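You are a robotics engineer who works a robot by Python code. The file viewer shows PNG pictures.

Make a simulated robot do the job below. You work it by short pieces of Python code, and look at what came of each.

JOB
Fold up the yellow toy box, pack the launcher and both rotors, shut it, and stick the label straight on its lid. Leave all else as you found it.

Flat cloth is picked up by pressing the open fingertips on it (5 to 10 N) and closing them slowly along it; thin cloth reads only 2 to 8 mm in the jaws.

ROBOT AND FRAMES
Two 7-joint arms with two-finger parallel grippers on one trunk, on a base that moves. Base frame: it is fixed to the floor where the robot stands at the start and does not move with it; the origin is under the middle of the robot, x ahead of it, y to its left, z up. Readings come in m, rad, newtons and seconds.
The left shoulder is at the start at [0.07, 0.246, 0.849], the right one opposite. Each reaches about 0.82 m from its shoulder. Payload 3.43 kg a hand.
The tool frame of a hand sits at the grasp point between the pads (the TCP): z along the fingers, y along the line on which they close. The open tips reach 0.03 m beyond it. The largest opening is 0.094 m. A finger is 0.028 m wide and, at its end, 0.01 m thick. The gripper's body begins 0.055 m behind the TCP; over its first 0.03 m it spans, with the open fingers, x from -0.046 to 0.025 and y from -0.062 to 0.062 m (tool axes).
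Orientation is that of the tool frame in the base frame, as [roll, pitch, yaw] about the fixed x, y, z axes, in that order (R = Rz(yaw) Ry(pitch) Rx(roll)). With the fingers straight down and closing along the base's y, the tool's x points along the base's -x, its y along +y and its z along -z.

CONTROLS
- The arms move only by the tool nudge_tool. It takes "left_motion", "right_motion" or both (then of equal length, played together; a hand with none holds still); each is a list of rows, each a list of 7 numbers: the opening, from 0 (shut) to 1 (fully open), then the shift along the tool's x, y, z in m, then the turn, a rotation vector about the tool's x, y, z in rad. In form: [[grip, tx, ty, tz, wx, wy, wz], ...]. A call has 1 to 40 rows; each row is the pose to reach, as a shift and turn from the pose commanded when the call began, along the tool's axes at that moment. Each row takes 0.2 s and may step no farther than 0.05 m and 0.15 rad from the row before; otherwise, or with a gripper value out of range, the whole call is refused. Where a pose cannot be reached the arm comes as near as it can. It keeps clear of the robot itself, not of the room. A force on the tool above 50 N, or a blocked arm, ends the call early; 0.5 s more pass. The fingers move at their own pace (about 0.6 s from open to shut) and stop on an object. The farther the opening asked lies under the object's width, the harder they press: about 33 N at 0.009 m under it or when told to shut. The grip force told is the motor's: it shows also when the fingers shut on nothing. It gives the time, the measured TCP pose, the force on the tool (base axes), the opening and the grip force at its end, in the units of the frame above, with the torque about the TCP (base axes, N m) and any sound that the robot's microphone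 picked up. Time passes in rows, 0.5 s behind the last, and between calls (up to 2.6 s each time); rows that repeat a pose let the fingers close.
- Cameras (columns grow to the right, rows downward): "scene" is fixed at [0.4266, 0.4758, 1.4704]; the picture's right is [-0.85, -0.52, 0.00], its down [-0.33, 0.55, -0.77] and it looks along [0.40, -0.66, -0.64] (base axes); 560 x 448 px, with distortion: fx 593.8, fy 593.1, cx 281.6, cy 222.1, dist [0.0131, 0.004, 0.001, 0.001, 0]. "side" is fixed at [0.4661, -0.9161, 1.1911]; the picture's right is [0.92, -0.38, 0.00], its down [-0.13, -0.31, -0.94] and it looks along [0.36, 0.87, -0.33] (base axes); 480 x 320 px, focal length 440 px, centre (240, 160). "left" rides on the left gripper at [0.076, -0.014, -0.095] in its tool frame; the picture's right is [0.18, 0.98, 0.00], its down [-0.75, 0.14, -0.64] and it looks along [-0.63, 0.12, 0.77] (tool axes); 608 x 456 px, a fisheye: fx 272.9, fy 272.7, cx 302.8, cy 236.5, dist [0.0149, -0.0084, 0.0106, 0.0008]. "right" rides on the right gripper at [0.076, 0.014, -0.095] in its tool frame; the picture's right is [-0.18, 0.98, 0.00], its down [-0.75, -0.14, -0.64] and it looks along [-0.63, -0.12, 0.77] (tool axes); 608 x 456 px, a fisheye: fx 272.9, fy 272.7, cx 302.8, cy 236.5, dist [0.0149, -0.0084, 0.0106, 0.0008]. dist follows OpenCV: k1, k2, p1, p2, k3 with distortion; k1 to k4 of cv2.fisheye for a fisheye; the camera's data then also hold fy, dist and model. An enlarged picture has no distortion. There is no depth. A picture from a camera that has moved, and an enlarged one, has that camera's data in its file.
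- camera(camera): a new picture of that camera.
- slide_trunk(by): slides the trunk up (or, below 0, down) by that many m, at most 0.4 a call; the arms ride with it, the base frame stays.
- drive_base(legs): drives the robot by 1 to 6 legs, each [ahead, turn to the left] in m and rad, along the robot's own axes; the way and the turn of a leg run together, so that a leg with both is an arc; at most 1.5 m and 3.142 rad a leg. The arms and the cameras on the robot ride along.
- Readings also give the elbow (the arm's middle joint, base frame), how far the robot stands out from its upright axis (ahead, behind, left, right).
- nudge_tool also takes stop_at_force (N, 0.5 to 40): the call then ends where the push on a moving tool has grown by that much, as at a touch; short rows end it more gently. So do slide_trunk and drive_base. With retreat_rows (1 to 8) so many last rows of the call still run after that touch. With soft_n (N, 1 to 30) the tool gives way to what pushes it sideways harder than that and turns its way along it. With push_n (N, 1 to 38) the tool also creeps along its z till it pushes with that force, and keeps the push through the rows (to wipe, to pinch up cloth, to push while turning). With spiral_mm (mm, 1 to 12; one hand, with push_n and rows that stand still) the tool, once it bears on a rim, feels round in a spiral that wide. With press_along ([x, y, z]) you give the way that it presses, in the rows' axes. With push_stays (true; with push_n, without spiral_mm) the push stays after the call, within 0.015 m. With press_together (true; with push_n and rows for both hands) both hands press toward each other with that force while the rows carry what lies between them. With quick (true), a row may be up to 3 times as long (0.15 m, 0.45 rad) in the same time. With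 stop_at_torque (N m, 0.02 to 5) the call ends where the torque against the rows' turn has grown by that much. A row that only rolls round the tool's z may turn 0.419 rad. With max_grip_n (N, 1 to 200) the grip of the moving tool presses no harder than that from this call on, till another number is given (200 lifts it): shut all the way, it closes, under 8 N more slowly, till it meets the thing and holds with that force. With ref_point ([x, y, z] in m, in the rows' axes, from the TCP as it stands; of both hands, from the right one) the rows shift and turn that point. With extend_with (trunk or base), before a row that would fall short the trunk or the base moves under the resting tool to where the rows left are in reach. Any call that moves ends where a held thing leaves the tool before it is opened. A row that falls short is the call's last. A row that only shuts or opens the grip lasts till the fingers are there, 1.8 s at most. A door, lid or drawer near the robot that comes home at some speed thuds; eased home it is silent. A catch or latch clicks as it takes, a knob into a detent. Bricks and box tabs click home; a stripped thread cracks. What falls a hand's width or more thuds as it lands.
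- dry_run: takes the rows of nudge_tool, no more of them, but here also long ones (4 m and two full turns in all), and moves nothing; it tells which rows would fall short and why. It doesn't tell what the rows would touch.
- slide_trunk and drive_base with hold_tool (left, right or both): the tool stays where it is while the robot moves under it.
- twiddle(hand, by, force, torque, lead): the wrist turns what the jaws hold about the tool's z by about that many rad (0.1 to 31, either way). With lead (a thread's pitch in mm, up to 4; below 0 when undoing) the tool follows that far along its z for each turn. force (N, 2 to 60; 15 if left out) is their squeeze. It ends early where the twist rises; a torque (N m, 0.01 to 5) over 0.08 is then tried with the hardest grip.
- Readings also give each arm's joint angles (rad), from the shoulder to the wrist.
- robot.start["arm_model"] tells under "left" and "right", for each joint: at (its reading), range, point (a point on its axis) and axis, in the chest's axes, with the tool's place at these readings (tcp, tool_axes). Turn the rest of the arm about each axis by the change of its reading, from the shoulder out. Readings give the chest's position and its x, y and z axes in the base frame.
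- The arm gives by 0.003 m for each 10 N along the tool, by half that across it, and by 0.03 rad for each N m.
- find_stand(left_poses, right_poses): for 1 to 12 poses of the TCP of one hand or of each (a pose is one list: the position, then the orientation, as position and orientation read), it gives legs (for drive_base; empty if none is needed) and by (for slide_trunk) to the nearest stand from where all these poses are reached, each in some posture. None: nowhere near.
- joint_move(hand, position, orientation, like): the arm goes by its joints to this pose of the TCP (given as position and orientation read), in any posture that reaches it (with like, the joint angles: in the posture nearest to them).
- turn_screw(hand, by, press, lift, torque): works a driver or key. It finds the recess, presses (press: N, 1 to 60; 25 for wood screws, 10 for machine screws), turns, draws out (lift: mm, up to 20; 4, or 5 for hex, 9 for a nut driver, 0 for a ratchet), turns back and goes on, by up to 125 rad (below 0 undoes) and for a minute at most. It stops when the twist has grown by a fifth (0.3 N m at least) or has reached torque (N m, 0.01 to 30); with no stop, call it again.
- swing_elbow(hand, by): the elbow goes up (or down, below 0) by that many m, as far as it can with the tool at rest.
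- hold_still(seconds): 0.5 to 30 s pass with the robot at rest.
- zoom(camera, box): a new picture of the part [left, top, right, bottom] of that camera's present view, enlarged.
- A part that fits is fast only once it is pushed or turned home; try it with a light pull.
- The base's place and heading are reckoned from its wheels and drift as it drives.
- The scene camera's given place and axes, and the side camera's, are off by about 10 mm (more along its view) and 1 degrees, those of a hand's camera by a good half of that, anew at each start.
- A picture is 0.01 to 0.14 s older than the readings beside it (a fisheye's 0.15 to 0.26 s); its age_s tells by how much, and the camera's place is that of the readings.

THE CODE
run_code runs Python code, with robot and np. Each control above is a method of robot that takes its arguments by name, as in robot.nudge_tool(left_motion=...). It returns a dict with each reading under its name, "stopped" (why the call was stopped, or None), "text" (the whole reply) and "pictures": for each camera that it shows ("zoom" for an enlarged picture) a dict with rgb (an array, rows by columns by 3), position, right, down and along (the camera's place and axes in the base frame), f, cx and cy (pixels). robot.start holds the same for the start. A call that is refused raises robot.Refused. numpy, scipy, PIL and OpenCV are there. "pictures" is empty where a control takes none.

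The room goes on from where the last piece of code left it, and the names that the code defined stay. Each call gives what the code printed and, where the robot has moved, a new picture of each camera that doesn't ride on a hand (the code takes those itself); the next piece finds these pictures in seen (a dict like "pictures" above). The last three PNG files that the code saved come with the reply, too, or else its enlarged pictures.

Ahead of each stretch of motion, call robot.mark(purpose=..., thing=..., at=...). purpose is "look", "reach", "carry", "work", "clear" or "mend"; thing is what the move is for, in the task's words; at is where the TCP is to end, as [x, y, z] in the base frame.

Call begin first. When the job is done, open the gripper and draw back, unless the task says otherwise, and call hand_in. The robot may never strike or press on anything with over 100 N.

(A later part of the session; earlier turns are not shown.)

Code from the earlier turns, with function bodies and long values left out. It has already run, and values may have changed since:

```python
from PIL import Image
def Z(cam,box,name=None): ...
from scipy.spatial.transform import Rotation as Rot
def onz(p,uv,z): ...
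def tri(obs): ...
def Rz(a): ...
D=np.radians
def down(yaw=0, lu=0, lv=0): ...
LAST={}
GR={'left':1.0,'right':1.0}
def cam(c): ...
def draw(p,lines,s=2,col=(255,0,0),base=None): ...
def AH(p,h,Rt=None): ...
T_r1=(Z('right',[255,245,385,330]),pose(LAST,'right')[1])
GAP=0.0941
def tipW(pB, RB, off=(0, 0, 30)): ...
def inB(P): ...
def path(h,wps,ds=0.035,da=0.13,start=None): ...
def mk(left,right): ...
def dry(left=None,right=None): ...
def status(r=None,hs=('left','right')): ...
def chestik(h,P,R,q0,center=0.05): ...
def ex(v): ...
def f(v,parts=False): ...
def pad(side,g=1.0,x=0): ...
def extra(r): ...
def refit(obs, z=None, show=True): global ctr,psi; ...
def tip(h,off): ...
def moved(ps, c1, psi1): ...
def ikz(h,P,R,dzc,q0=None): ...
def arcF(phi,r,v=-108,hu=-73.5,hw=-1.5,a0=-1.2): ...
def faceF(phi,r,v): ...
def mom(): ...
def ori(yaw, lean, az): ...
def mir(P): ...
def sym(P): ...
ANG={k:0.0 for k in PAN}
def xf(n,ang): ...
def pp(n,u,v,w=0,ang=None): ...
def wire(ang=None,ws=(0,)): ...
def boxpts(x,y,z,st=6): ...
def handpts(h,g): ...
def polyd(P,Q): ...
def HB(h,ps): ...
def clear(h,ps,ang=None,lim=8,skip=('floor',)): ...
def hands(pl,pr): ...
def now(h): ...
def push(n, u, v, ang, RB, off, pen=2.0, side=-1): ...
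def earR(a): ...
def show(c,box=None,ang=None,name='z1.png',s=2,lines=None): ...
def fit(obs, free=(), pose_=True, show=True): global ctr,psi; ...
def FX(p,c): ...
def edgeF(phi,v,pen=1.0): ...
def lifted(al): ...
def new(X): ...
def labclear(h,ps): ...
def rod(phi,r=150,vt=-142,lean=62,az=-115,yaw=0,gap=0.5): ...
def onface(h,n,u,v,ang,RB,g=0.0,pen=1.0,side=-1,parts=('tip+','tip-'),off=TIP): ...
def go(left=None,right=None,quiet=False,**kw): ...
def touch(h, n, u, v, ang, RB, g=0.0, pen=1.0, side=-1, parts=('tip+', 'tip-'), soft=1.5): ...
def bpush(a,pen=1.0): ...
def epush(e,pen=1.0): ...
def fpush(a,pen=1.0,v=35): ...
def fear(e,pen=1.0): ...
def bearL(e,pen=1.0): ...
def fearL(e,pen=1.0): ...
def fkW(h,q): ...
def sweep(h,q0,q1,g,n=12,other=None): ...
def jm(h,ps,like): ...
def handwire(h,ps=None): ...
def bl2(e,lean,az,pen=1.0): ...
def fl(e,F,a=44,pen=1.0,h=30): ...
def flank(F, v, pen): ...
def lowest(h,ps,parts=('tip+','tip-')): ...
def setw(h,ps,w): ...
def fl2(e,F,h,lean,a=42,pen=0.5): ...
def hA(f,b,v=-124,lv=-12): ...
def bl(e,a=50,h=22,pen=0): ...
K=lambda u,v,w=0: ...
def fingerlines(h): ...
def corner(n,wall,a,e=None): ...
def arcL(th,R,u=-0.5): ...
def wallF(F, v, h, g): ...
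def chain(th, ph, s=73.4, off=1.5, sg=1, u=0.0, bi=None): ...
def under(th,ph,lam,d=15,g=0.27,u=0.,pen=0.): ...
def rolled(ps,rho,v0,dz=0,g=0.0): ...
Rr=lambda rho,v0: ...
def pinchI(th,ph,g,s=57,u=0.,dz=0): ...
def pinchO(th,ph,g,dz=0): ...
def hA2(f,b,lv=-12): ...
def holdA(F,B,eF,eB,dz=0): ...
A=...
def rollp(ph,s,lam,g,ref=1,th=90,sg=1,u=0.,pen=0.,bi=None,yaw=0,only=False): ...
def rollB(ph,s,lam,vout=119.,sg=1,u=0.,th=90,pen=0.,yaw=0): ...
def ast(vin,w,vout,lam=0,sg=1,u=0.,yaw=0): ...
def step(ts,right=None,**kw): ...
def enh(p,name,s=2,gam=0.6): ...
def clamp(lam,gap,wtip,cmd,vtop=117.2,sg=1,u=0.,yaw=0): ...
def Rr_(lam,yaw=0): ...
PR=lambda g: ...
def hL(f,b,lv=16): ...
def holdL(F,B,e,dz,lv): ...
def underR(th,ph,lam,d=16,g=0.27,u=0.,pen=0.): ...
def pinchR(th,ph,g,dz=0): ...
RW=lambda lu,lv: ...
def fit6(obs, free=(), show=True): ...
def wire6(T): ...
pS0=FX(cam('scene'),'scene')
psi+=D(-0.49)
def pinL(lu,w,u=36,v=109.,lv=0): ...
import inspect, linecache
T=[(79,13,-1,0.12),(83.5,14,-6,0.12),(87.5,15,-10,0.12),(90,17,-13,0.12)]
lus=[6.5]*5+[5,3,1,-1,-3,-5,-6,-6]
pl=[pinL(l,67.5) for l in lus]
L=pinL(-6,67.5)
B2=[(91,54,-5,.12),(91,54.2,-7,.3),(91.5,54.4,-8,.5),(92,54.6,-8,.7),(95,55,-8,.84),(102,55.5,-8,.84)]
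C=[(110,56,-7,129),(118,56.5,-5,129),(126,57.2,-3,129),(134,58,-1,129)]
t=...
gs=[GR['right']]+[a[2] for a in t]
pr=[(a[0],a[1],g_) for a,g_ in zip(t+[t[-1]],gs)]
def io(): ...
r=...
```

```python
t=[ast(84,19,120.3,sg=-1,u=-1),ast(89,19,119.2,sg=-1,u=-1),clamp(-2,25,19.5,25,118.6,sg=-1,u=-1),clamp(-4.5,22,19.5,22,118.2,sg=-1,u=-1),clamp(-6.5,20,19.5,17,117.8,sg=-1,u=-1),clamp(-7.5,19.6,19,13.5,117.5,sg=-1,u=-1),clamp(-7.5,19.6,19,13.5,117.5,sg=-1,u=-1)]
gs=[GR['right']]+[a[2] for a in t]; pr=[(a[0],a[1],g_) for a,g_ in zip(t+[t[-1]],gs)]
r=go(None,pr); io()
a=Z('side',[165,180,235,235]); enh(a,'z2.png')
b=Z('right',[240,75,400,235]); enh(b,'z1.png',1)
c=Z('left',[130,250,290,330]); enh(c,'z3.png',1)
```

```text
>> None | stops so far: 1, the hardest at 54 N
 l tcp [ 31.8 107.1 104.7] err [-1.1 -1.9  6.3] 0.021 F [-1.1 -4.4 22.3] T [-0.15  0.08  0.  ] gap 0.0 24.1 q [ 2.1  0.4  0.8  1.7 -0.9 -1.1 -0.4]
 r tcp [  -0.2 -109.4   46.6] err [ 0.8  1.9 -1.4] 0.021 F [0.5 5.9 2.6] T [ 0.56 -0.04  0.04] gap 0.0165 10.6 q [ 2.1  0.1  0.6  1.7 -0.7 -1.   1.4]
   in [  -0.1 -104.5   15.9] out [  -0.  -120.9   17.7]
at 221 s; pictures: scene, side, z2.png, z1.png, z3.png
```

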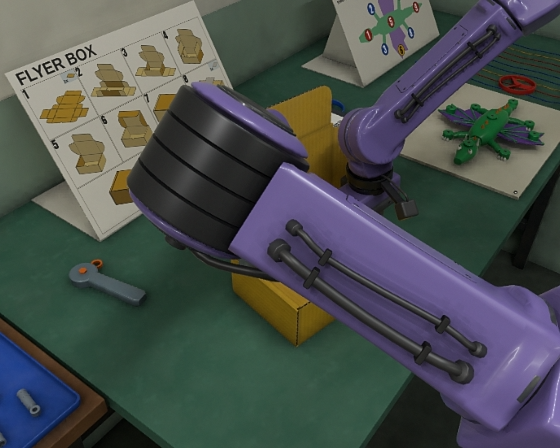

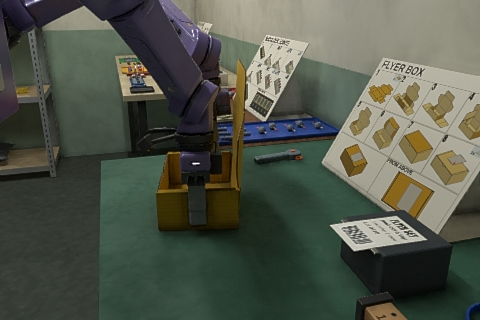

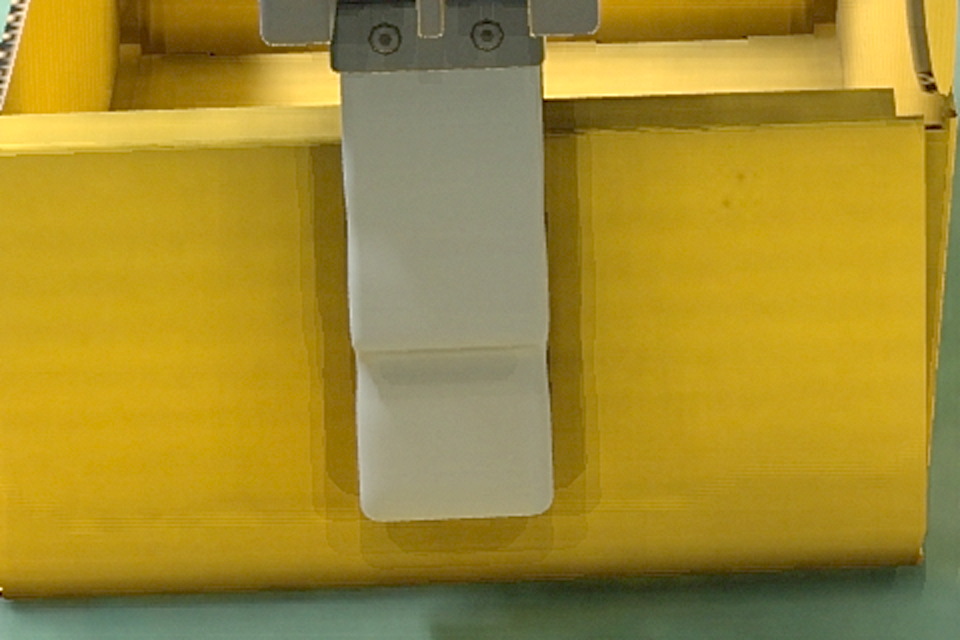

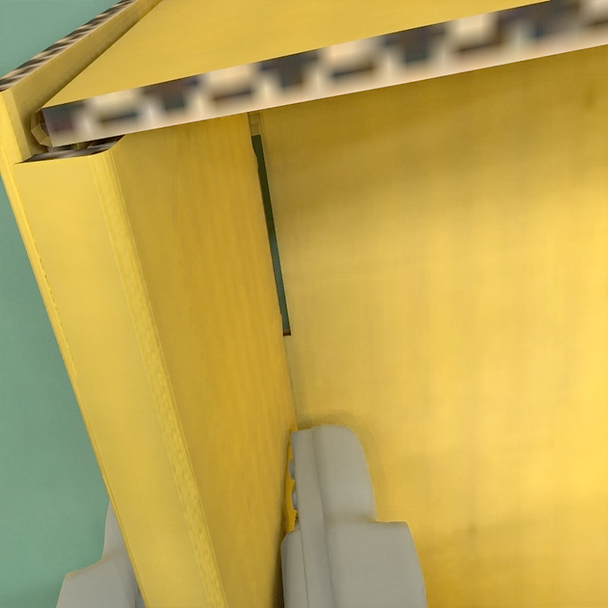

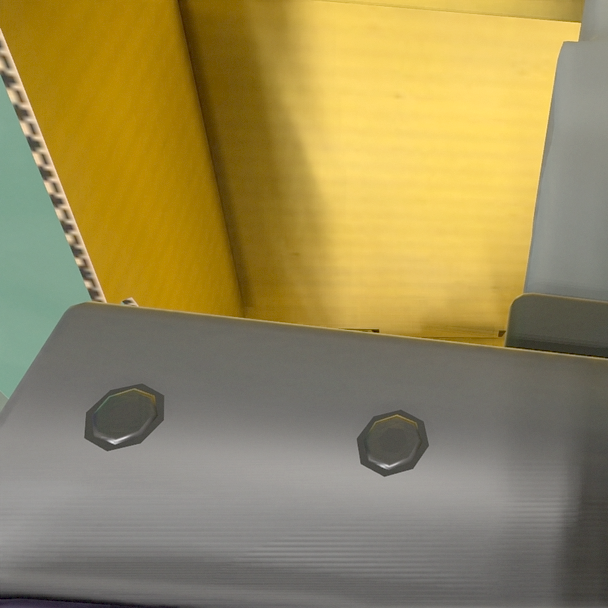

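```python
pr=[clamp(-7.5,17.5,w_,10.4,116.3,sg=-1,u=-1) for w_ in(18,15.5,13,11,9,7.5,7.5)]
robot.mark(purpose='work',thing='yellow toy box: press the right tabs into their slots',at=pr[-1][0].tolist())
r=go(None,pr); io()
a=Z('side',[150,170,250,240]); enh(a,'z2.png',1)
b=Z('right',[240,75,400,235]); enh(b,'z1.png',1)
c=Z('left',[170,270,290,330]); enh(c,'z3.png',1)
```

```text
>> None | heard: click, click | stops so far: 1, the hardest at 54 N
 l tcp [ 31.6 106.8 104.7] err [-1.3 -2.2  6.3] 0.024 F [ 3.3 -4.8 19.8] T [-0.15 -0.01  0.01] gap 0.0 23.7 q [ 2.1  0.4  0.8  1.7 -0.9 -1.1 -0.4]
 r tcp [   1.4 -108.1   45.5] err [2.4 3.1 8.9] 0.037 F [-3.2  1.6 22.5] T [ 0.9  -0.    0.02] gap 0.016 18.2 q [ 2.1  0.1  0.6  1.6 -0.7 -1.   1.4]
   in [   1.7 -103.    14.9] out [   1.8 -118.9   16.4]
at 223 s; pictures: scene, side, z2.png, z1.png, z3.png
```

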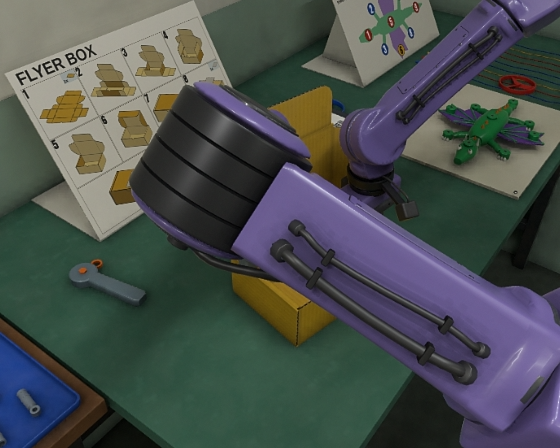

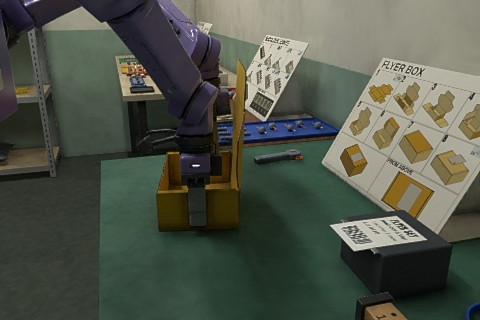

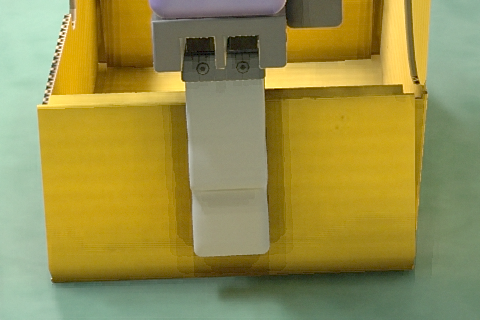

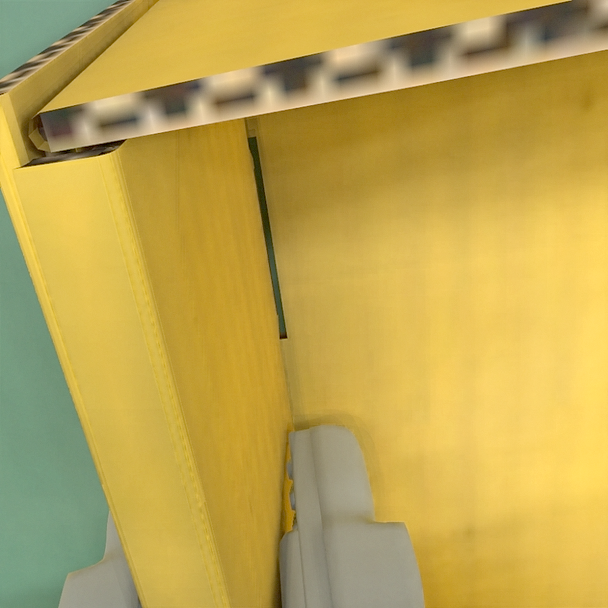

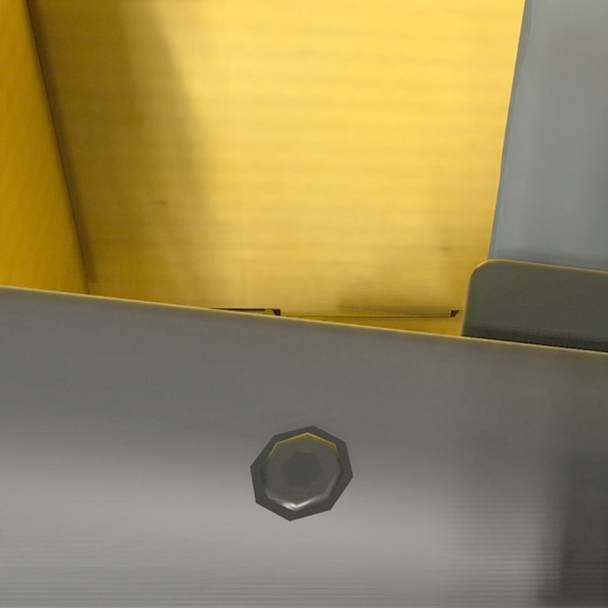

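```python
ANG.update(oR=90,bR=88,iR=92,lid=-1,wR=8)
l1=FX(Z('scene',[60,240,160,320]),'scene'); Image.fromarray(draw(l1,[])).save('z1.png')
l2=FX(Z('side',[248,135,311,177]),'side'); Image.fromarray(draw(l2,[])).save('z2.png')
l3=AH(Z('left',[445,0,595,113]),'left'); Image.fromarray(draw(l3,[])).save('z3.png')
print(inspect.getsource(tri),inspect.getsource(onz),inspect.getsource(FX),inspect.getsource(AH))
print(r['text'][:2500])
```

```text
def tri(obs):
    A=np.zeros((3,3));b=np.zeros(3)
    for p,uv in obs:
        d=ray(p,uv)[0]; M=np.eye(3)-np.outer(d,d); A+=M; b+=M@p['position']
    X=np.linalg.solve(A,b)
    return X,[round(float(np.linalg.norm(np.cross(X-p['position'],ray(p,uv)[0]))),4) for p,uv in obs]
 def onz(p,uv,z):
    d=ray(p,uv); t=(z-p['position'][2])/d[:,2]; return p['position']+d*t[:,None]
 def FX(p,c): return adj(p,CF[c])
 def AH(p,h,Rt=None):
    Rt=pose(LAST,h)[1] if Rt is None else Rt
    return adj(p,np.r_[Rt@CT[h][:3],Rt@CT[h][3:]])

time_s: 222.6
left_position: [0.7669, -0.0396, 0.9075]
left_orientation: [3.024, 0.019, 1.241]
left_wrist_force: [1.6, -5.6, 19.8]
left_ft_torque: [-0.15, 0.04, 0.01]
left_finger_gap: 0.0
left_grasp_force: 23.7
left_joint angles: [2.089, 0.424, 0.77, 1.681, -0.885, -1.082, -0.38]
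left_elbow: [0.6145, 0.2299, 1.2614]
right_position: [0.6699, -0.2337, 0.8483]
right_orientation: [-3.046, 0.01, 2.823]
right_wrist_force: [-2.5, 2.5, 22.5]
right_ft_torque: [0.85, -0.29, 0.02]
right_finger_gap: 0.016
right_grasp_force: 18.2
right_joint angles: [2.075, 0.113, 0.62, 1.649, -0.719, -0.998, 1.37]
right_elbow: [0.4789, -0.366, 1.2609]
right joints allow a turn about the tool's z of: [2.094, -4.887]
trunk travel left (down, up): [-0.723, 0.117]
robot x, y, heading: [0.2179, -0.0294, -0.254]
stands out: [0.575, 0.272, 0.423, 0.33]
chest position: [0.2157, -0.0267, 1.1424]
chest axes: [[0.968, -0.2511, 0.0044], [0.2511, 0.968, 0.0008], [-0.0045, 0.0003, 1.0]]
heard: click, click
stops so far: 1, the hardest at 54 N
at 223 s; pictures: z1.png, z2.png, z3.png
```

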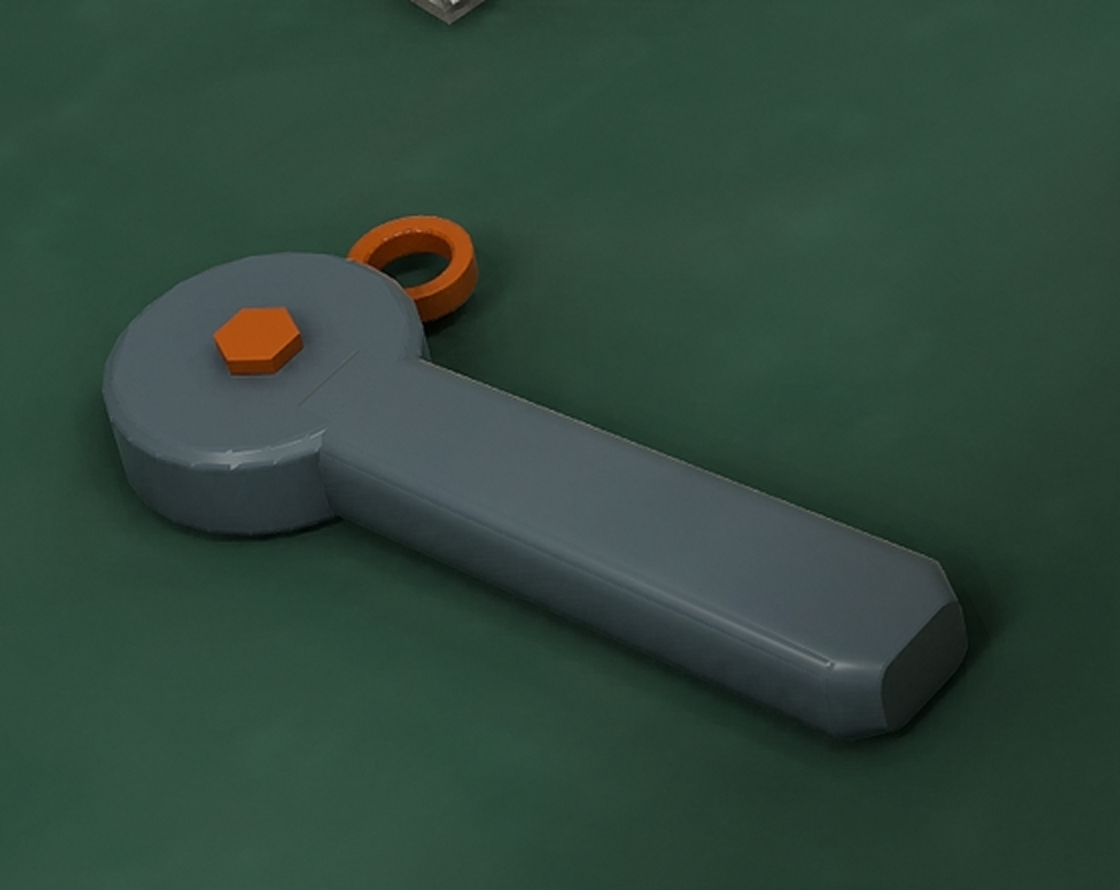

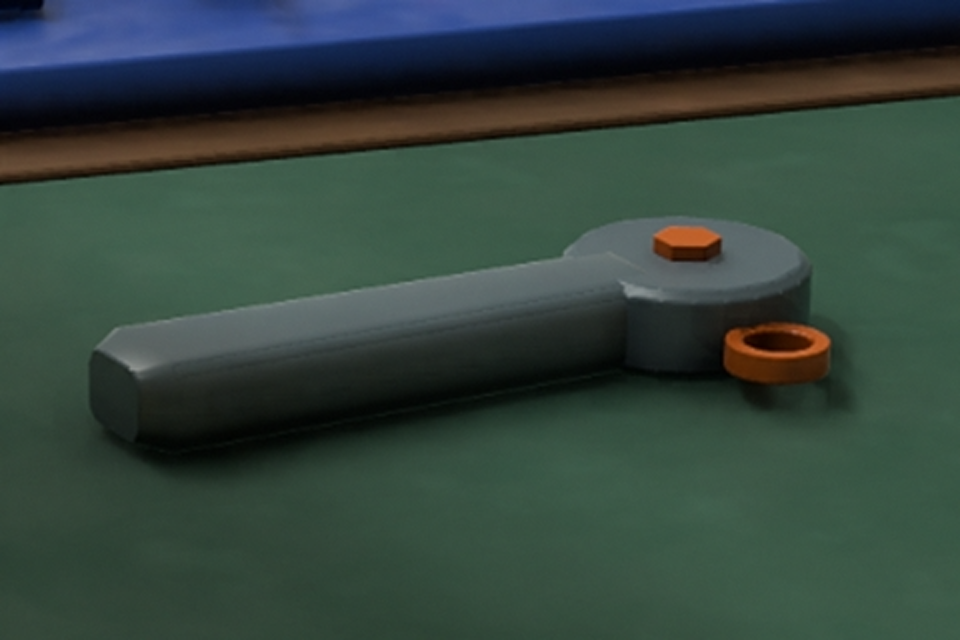

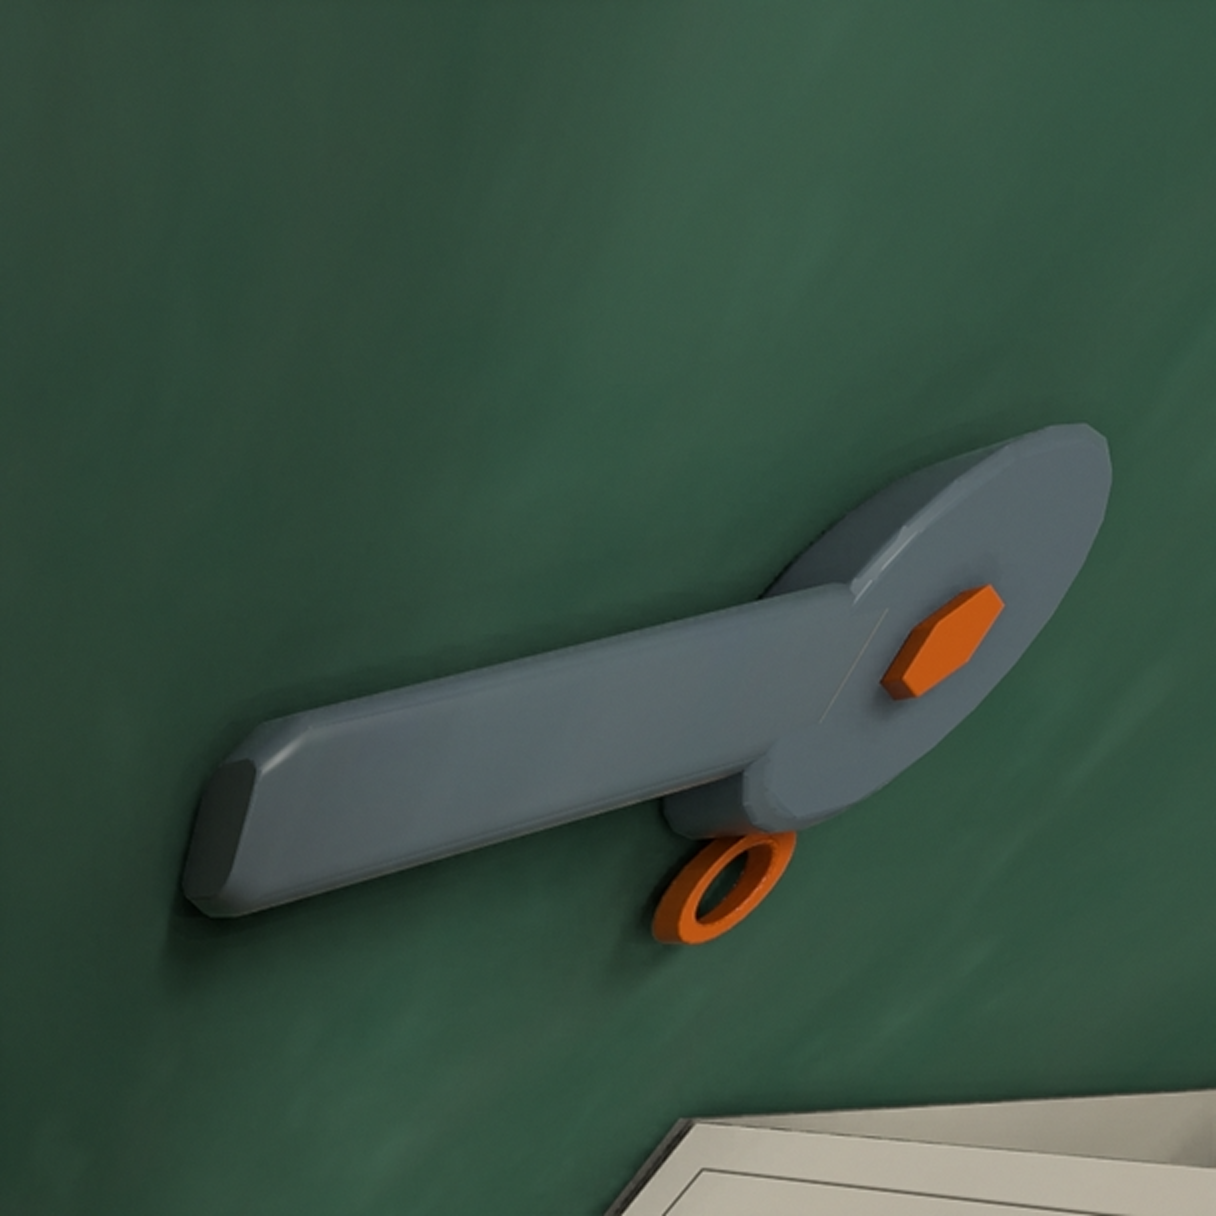

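```python
h=lambda *a:np.array(a)/2
hexc=tri([(l1,h(257,334)),(l2,h(687,237)),(l3,h(950,641))]); print('hex',hexc)
endc=tri([(l1,h(925,666)),(l2,h(114,397)),(l3,h(220,830))]); print('end',endc)
ringc=tri([(l1,h(412,255)),(l2,h(777,341)),(l3,h(731,885))]); print('ring',ringc)
print('hex',[onz(p,[uv],0.823)[0].round(4) for p,uv in((l1,h(257,334)),(l3,h(950,641)))],'end',[onz(p,[uv],0.81)[0].round(4) for p,uv in((l1,h(925,666)),(l3,h(220,830)))])
print('head',onz(l1,[h(104,375),h(425,345),h(290,253),h(230,470)],0.818).round(4))
print('handle',onz(l1,[h(420,358),h(938,562),h(325,450),h(830,685)],0.817).round(4))
r1=FX(Z('scene',[480,55,555,115]),'scene'); Image.fromarray(draw(r1,[])).save('z1.png')
r2=FX(Z('side',[390,260,480,320]),'side'); Image.fromarray(draw(r2,[])).save('z2.png')
Image.fromarray(draw(AH(T_r1[0],'right',T_r1[1]),[])).save('z3.png')
```

```text
hex (array([1.0215, 0.0494, 0.8211]), [0.0013, 0.0, 0.0012])
end (array([0.9084, 0.0427, 0.8096]), [0.0013, 0.0009, 0.0007])
ring (array([1.0232, 0.0198, 0.8111]), [0.0016, 0.0, 0.0015])
hex [array([1.0213, 0.0495, 0.823 ]), array([1.0168, 0.0498, 0.823 ])] end [array([0.9095, 0.0418, 0.81  ]), array([0.9078, 0.0434, 0.81  ])]
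head [[1.0381 0.0633 0.818 ]
 [1.0042 0.0358 0.818 ]
 [1.0339 0.0317 0.818 ]
 [1.0096 0.0678 0.818 ]]
handle [[1.0038 0.0374 0.817 ]
 [0.9156 0.0306 0.817 ]
 [1.0021 0.0576 0.817 ]
 [0.913  0.0555 0.817 ]]
at 223 s; pictures: z1.png, z2.png, z3.png
```

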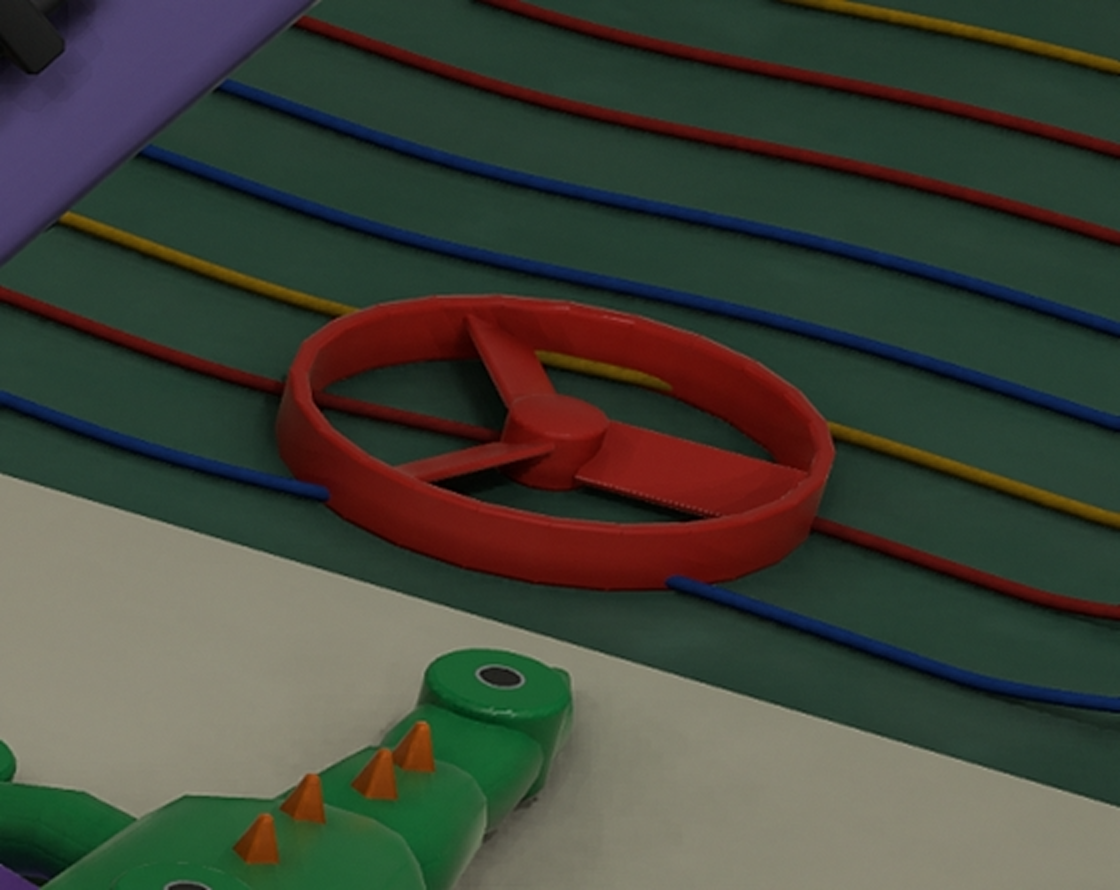

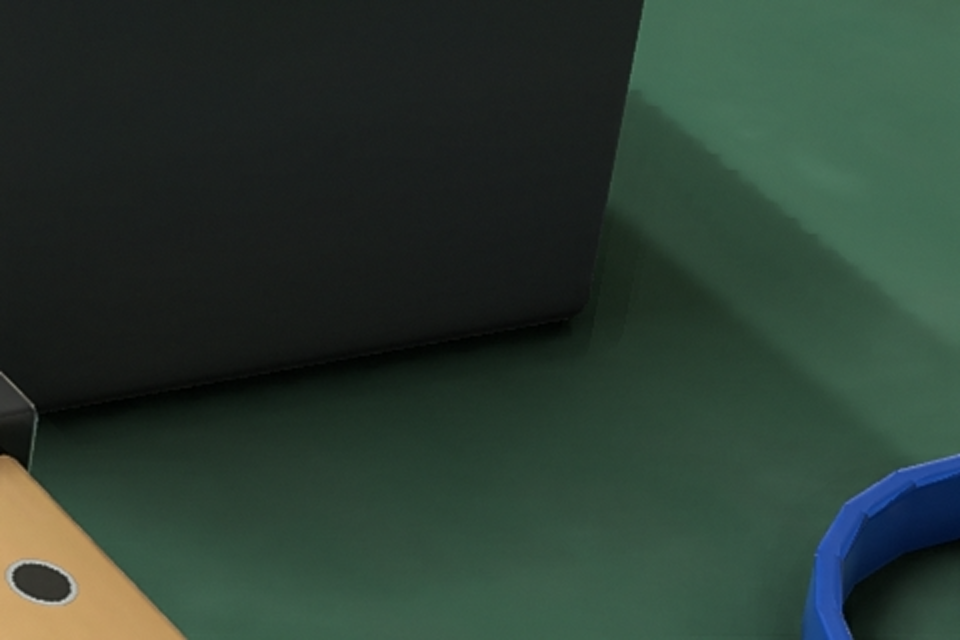

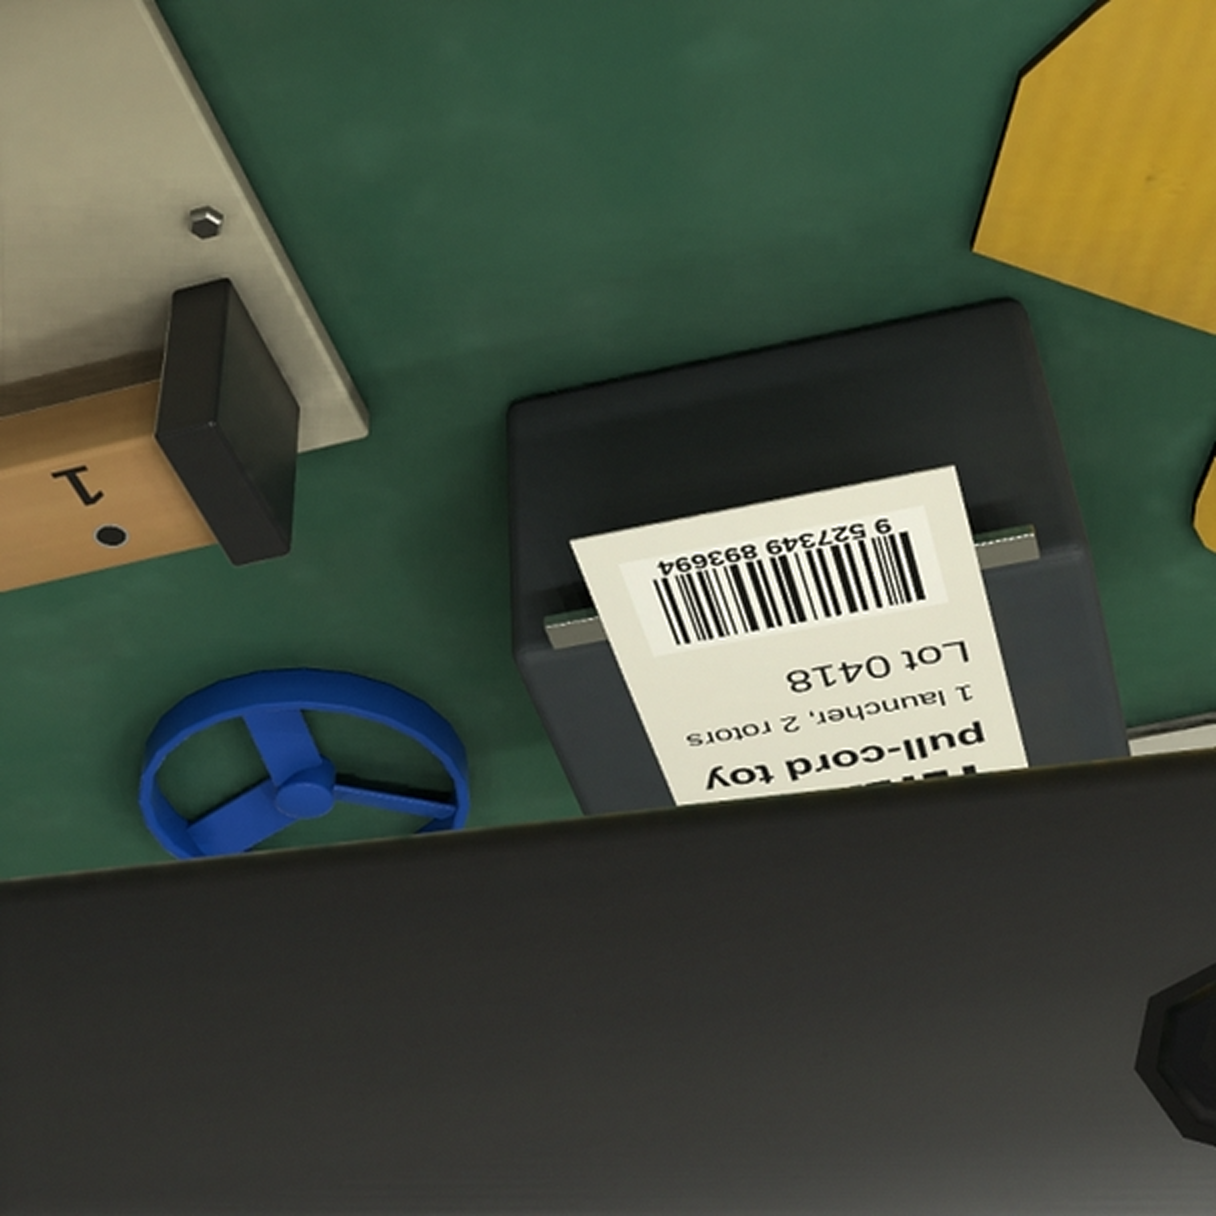

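```python
def circ(X):
    A_=np.c_[2*X[:,:2],np.ones(len(X))]; s=np.linalg.lstsq(A_,(X[:,:2]**2).sum(1),rcond=None)[0]; return s[:2].round(4),round(float(np.sqrt(s[2]+s[0]**2+s[1]**2)),4)
X=onz(r1,[h(287,380),h(300,345),h(400,300),h(500,293),h(650,320),h(790,385),h(835,450),h(790,505),h(640,536),h(450,505),h(320,435)],0.812); print('red',circ(X))
c=onz(r1,[h(556,413)],0.813)[0]; print(c.round(4))
for e in onz(r1,[h(470,315),h(400,470),h(805,470)],0.811): print(np.degrees(np.arctan2(*(e-c)[1::-1])).round(0),np.linalg.norm(e-c).round(4))
b1=AH(T_r1[0],'right',T_r1[1])
X=onz(b1,[h(140,785),h(165,745),h(230,707),h(310,700),h(400,725),h(470,790),h(185,858),h(150,825)],0.812); print('blue',circ(X))
c=onz(b1,[h(305,797)],0.813)[0]; print(c.round(4))
for e in onz(b1,[h(275,700),h(205,835),h(455,812)],0.807): print(np.degrees(np.arctan2(*(e-c)[1::-1])).round(0),np.linalg.norm(e-c).round(4))
print('side',onz(r2,[h(818,555),h(848,502),h(900,470)],0.812).round(4))
print('disp',onz(b1,[h(510,405),h(1022,300)],0.80).round(4),onz(r2,[h(580,318)],0.80).round(4))
print('rack',onz(b1,[h(366,433)],0.806).round(4), onz(b1,[h(155,435),h(213,422),h(290,552),h(235,563)],0.86).round(4))
am=robot.start['arm_model']['left']; print(am)
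```

```text
red (array([ 0.5997, -0.9947]), 0.044)
[ 0.5997 -0.9918  0.813 ]
-57.0 0.0409
60.0 0.0354
-173.0 0.0402
blue (array([ 0.9408, -0.6369]), 0.0431)
[ 0.9381 -0.6354  0.813 ]
166.0 0.0346
-72.0 0.0392
44.0 0.0428
side [[ 0.9197 -0.6027  0.812 ]
 [ 0.9316 -0.5967  0.812 ]
 [ 0.9429 -0.5947  0.812 ]]
disp [[ 0.8379 -0.5313  0.8   ]
 [ 0.8552 -0.4147  0.8   ]] [[ 0.9447 -0.5439  0.8   ]]
rack [[ 0.8266 -0.5626  0.806 ]] [[ 0.7581 -0.5735  0.86  ]
 [ 0.7596 -0.5613  0.86  ]
 [ 0.8006 -0.5656  0.86  ]
 [ 0.7989 -0.5776  0.86  ]]
{'at': [2.61101, 0.39846, 1.20428, 1.43239, 1.65614, 2.28219, -3.00458], 'range': [[-1.15192, 2.96706], [-0.40143, 2.56563], [-2.56563, 2.56563], [0.03491, 2.51327], [-2.86234, 2.86234], [-2.86234, 2.86234], [-3.00197, 3.00197]], 'point': [[0.0699, 0.1771, 0.0001], [0.0699, 0.2464, 0.0001], [0.1104, 0.2801, 0.0691], [0.2195, 0.3332, 0.2341], [0.2903, 0.2626, 0.2826], [0.4158, 0.081, 0.3371], [0.4158, 0.081, 0.2821]], 'axis': [[0.0, -1.0, 0.0001], [-0.8626, 0.0, 0.5059], [-0.4663, -0.3881, -0.795], [0.735, 0.3302, -0.5923], [-0.552, 0.7986, -0.2398], [0.118, 0.8579, 0.5001], [-0.0004, 0.0002, 1.0]], 'slides': [False, False, False, False, False, False, False], 'tcp': [0.4159, 0.081, 0.1471], 'tool_axes': [[-1.0, -0.0001, -0.0004], [-0.0001, 1.0, -0.0002], [0.0004, -0.0002, -1.0]]}
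at 223 s; pictures: none, as the robot has not moved
```

```python
g=0.29; PO=lambda g:(0,-(g*GAP*500+4.5),30)
wr=[clamp(-6,17,13,10.4,116,sg=-1,u=-1),ast(96,18,123,sg=-1),ast(96,55,123,sg=-1),ast(95,86,122,sg=-1),(*tipW((0,-107,85),down(0),PO(g)),g,0.012),(*tipW((0,-107,77),down(0),PO(g)),g,0.005),(*tipW((0,-107,69.5),down(0),PO(g)),g,0.004)]
pr1=path('right',wr,ds=0.022)
pr1=[pr1[0],(pr1[0][0]+[0,0,0.003],pr1[0][1],g)]+[(a[0],a[1],g) for a in pr1[1:]]
for a in pr1: print(inB(a[0]).round(0),round(a[2],2))
dry(None,pr1)
# launcher
LE=np.array([0.9085,0.0427,0.8]); LH=np.array([1.0200,0.0495,0.8]); la=(LH-LE)/np.linalg.norm(LH-LE); lhd=np.degrees(np.arctan2(la[1],la[0])-psi); print('heading in box',lhd)
def Lg(pB,hd,lean,g,flip=True):
    # hand over a point of the handle, leaning toward the handle's end; tip centre at pB
    R=Rz(D(hd))@Rot.from_rotvec([0,-D(lean),0]).as_matrix()@down(180 if flip else 0)
    return (*tipW(pB,R),g)
G0=inB(LE+la*0.052); print(G0)
for flip in(True,False):
  for lean in(12,18,24):
    a=Lg(G0+[0,0,9],lhd,lean,0.55,flip); b=Lg((-9,32,9),35,lean,0.45,flip)
    q0=ikz('left',a[0],a[1],0); print(flip,lean,q0,ikz('left',b[0],b[1],0,q0[0]),clear('left',b,lim=14))
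```

```text
[  -1. -110.   42.] 0.11
[  -1. -110.   45.] 0.29
[   0. -110.   48.] 0.29
[   0. -110.   66.] 0.29
[   0. -110.   85.] 0.29
[   0. -109.  101.] 0.29
[   0. -108.  116.] 0.29
[  0. -99. 115.] 0.29
[ -0. -89. 115.] 0.29
[ -0. -89. 111.] 0.29
[ -0. -89. 107.] 0.29
[ -0. -89. 103.] 0.29
[ -0. -89. 100.] 0.29
DRY 13 every row is in reach
heading in box 22.055264899967916
[187.8056 249.4309  -2.8   ]
True 12 (array([ 1.56,  0.36,  1.07,  0.77, -1.  , -1.25, -2.08]), np.float64(0.0)) (array([ 1.87,  0.24,  0.9 ,  1.72, -1.21, -1.21, -0.84]), np.float64(0.0)) {'tip+:table': 9.1}
True 18 (array([ 1.62,  0.42,  1.  ,  0.96, -1.15, -1.1 , -1.96]), np.float64(0.0)) (array([ 1.89,  0.19,  0.88,  1.76, -1.31, -1.24, -0.7 ]), np.float64(0.0)) {'fin-:F': 9.7, 'body:F': 10.1, 'tip+:table': 7.7}
True 24 (array([ 1.68,  0.45,  0.9 ,  1.1 , -1.31, -0.97, -1.82]), np.float64(0.0)) (array([ 1.9 ,  0.14,  0.87,  1.79, -1.39, -1.3 , -0.56]), np.float64(0.0)) {'fin-:F': 3.4, 'body:F': 4.5, 'block:F': 9.2, 'tip+:table': 6.3}
False 12 (array([ 1.72,  0.2 ,  0.51,  0.77, -0.47, -1.05,  0.88]), np.float64(0.0)) (array([ 2.19, -0.14,  0.51,  1.72, -0.79, -0.72,  1.97]), np.float64(0.0)) {'tip+:table': 9.1}
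False 18 (array([ 1.81,  0.22,  0.45,  0.96, -0.64, -0.85,  0.98]), np.float64(0.0)) (array([ 2.21, -0.19,  0.52,  1.76, -0.96, -0.72,  2.18]), np.float64(0.0)) {'fin+:F': 9.7, 'body:F': 10.1, 'tip+:table': 7.7}
False 24 (array([ 1.87,  0.21,  0.38,  1.1 , -0.82, -0.67,  1.12]), np.float64(0.0)) (array([ 2.19, -0.2 ,  0.56,  1.79, -1.16, -0.82,  2.43]), np.float64(0.0)) {'fin+:F': 3.4, 'body:F': 4.5, 'tip+:table': 6.3}
at 223 s; pictures: scene, side
```

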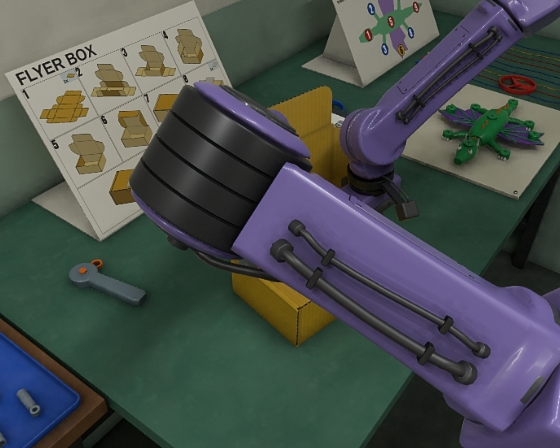

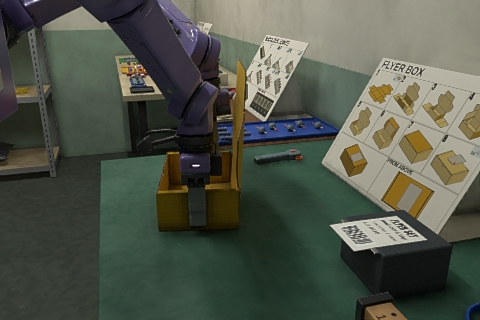

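```python
robot.mark(purpose='work',thing="yellow toy box: press the right wall's top down",at=pr1[-1][0].tolist())
r=go(None,pr1)
print(tip('right',PO(g)))
print('card',onz(pS0,[(100,238)],0.80).round(3), tri([(pS0,(7,72)),(FX(cam('side'),'side'),(383,58))]))
a=Z('side',[150,170,250,240]); enh(a,'z2.png',2)
p3=show('right',name='z1.png')
```

```text
>> None | stops so far: 1, the hardest at 54 N
 l tcp [ 31.6 106.9 104.7] err [-1.2 -2.1  6.3] 0.021 F [ 1.3 -5.2 19. ] T [-0.11 -0.02  0.  ] gap 0.0 24.1 q [ 2.1  0.4  0.8  1.7 -0.9 -1.1 -0.4]
 r tcp [  1.8 -87.3 105.7] err [1.8 1.6 6.2] 0.015 F [-1.9 -0.2 17.7] T [-0.36  0.19  0.03] gap 0.0271 0.2 q [ 2.2  0.2  0.7  1.7 -0.6 -1.1  1.3]
[   2.3193 -105.5187   75.7675]
card [[ 1.074 -0.038  0.8  ]] (array([ 1.207 , -0.0472,  1.0673]), [0.0004, 0.0004])
at 226 s; pictures: scene, side, z2.png, z1.png
```

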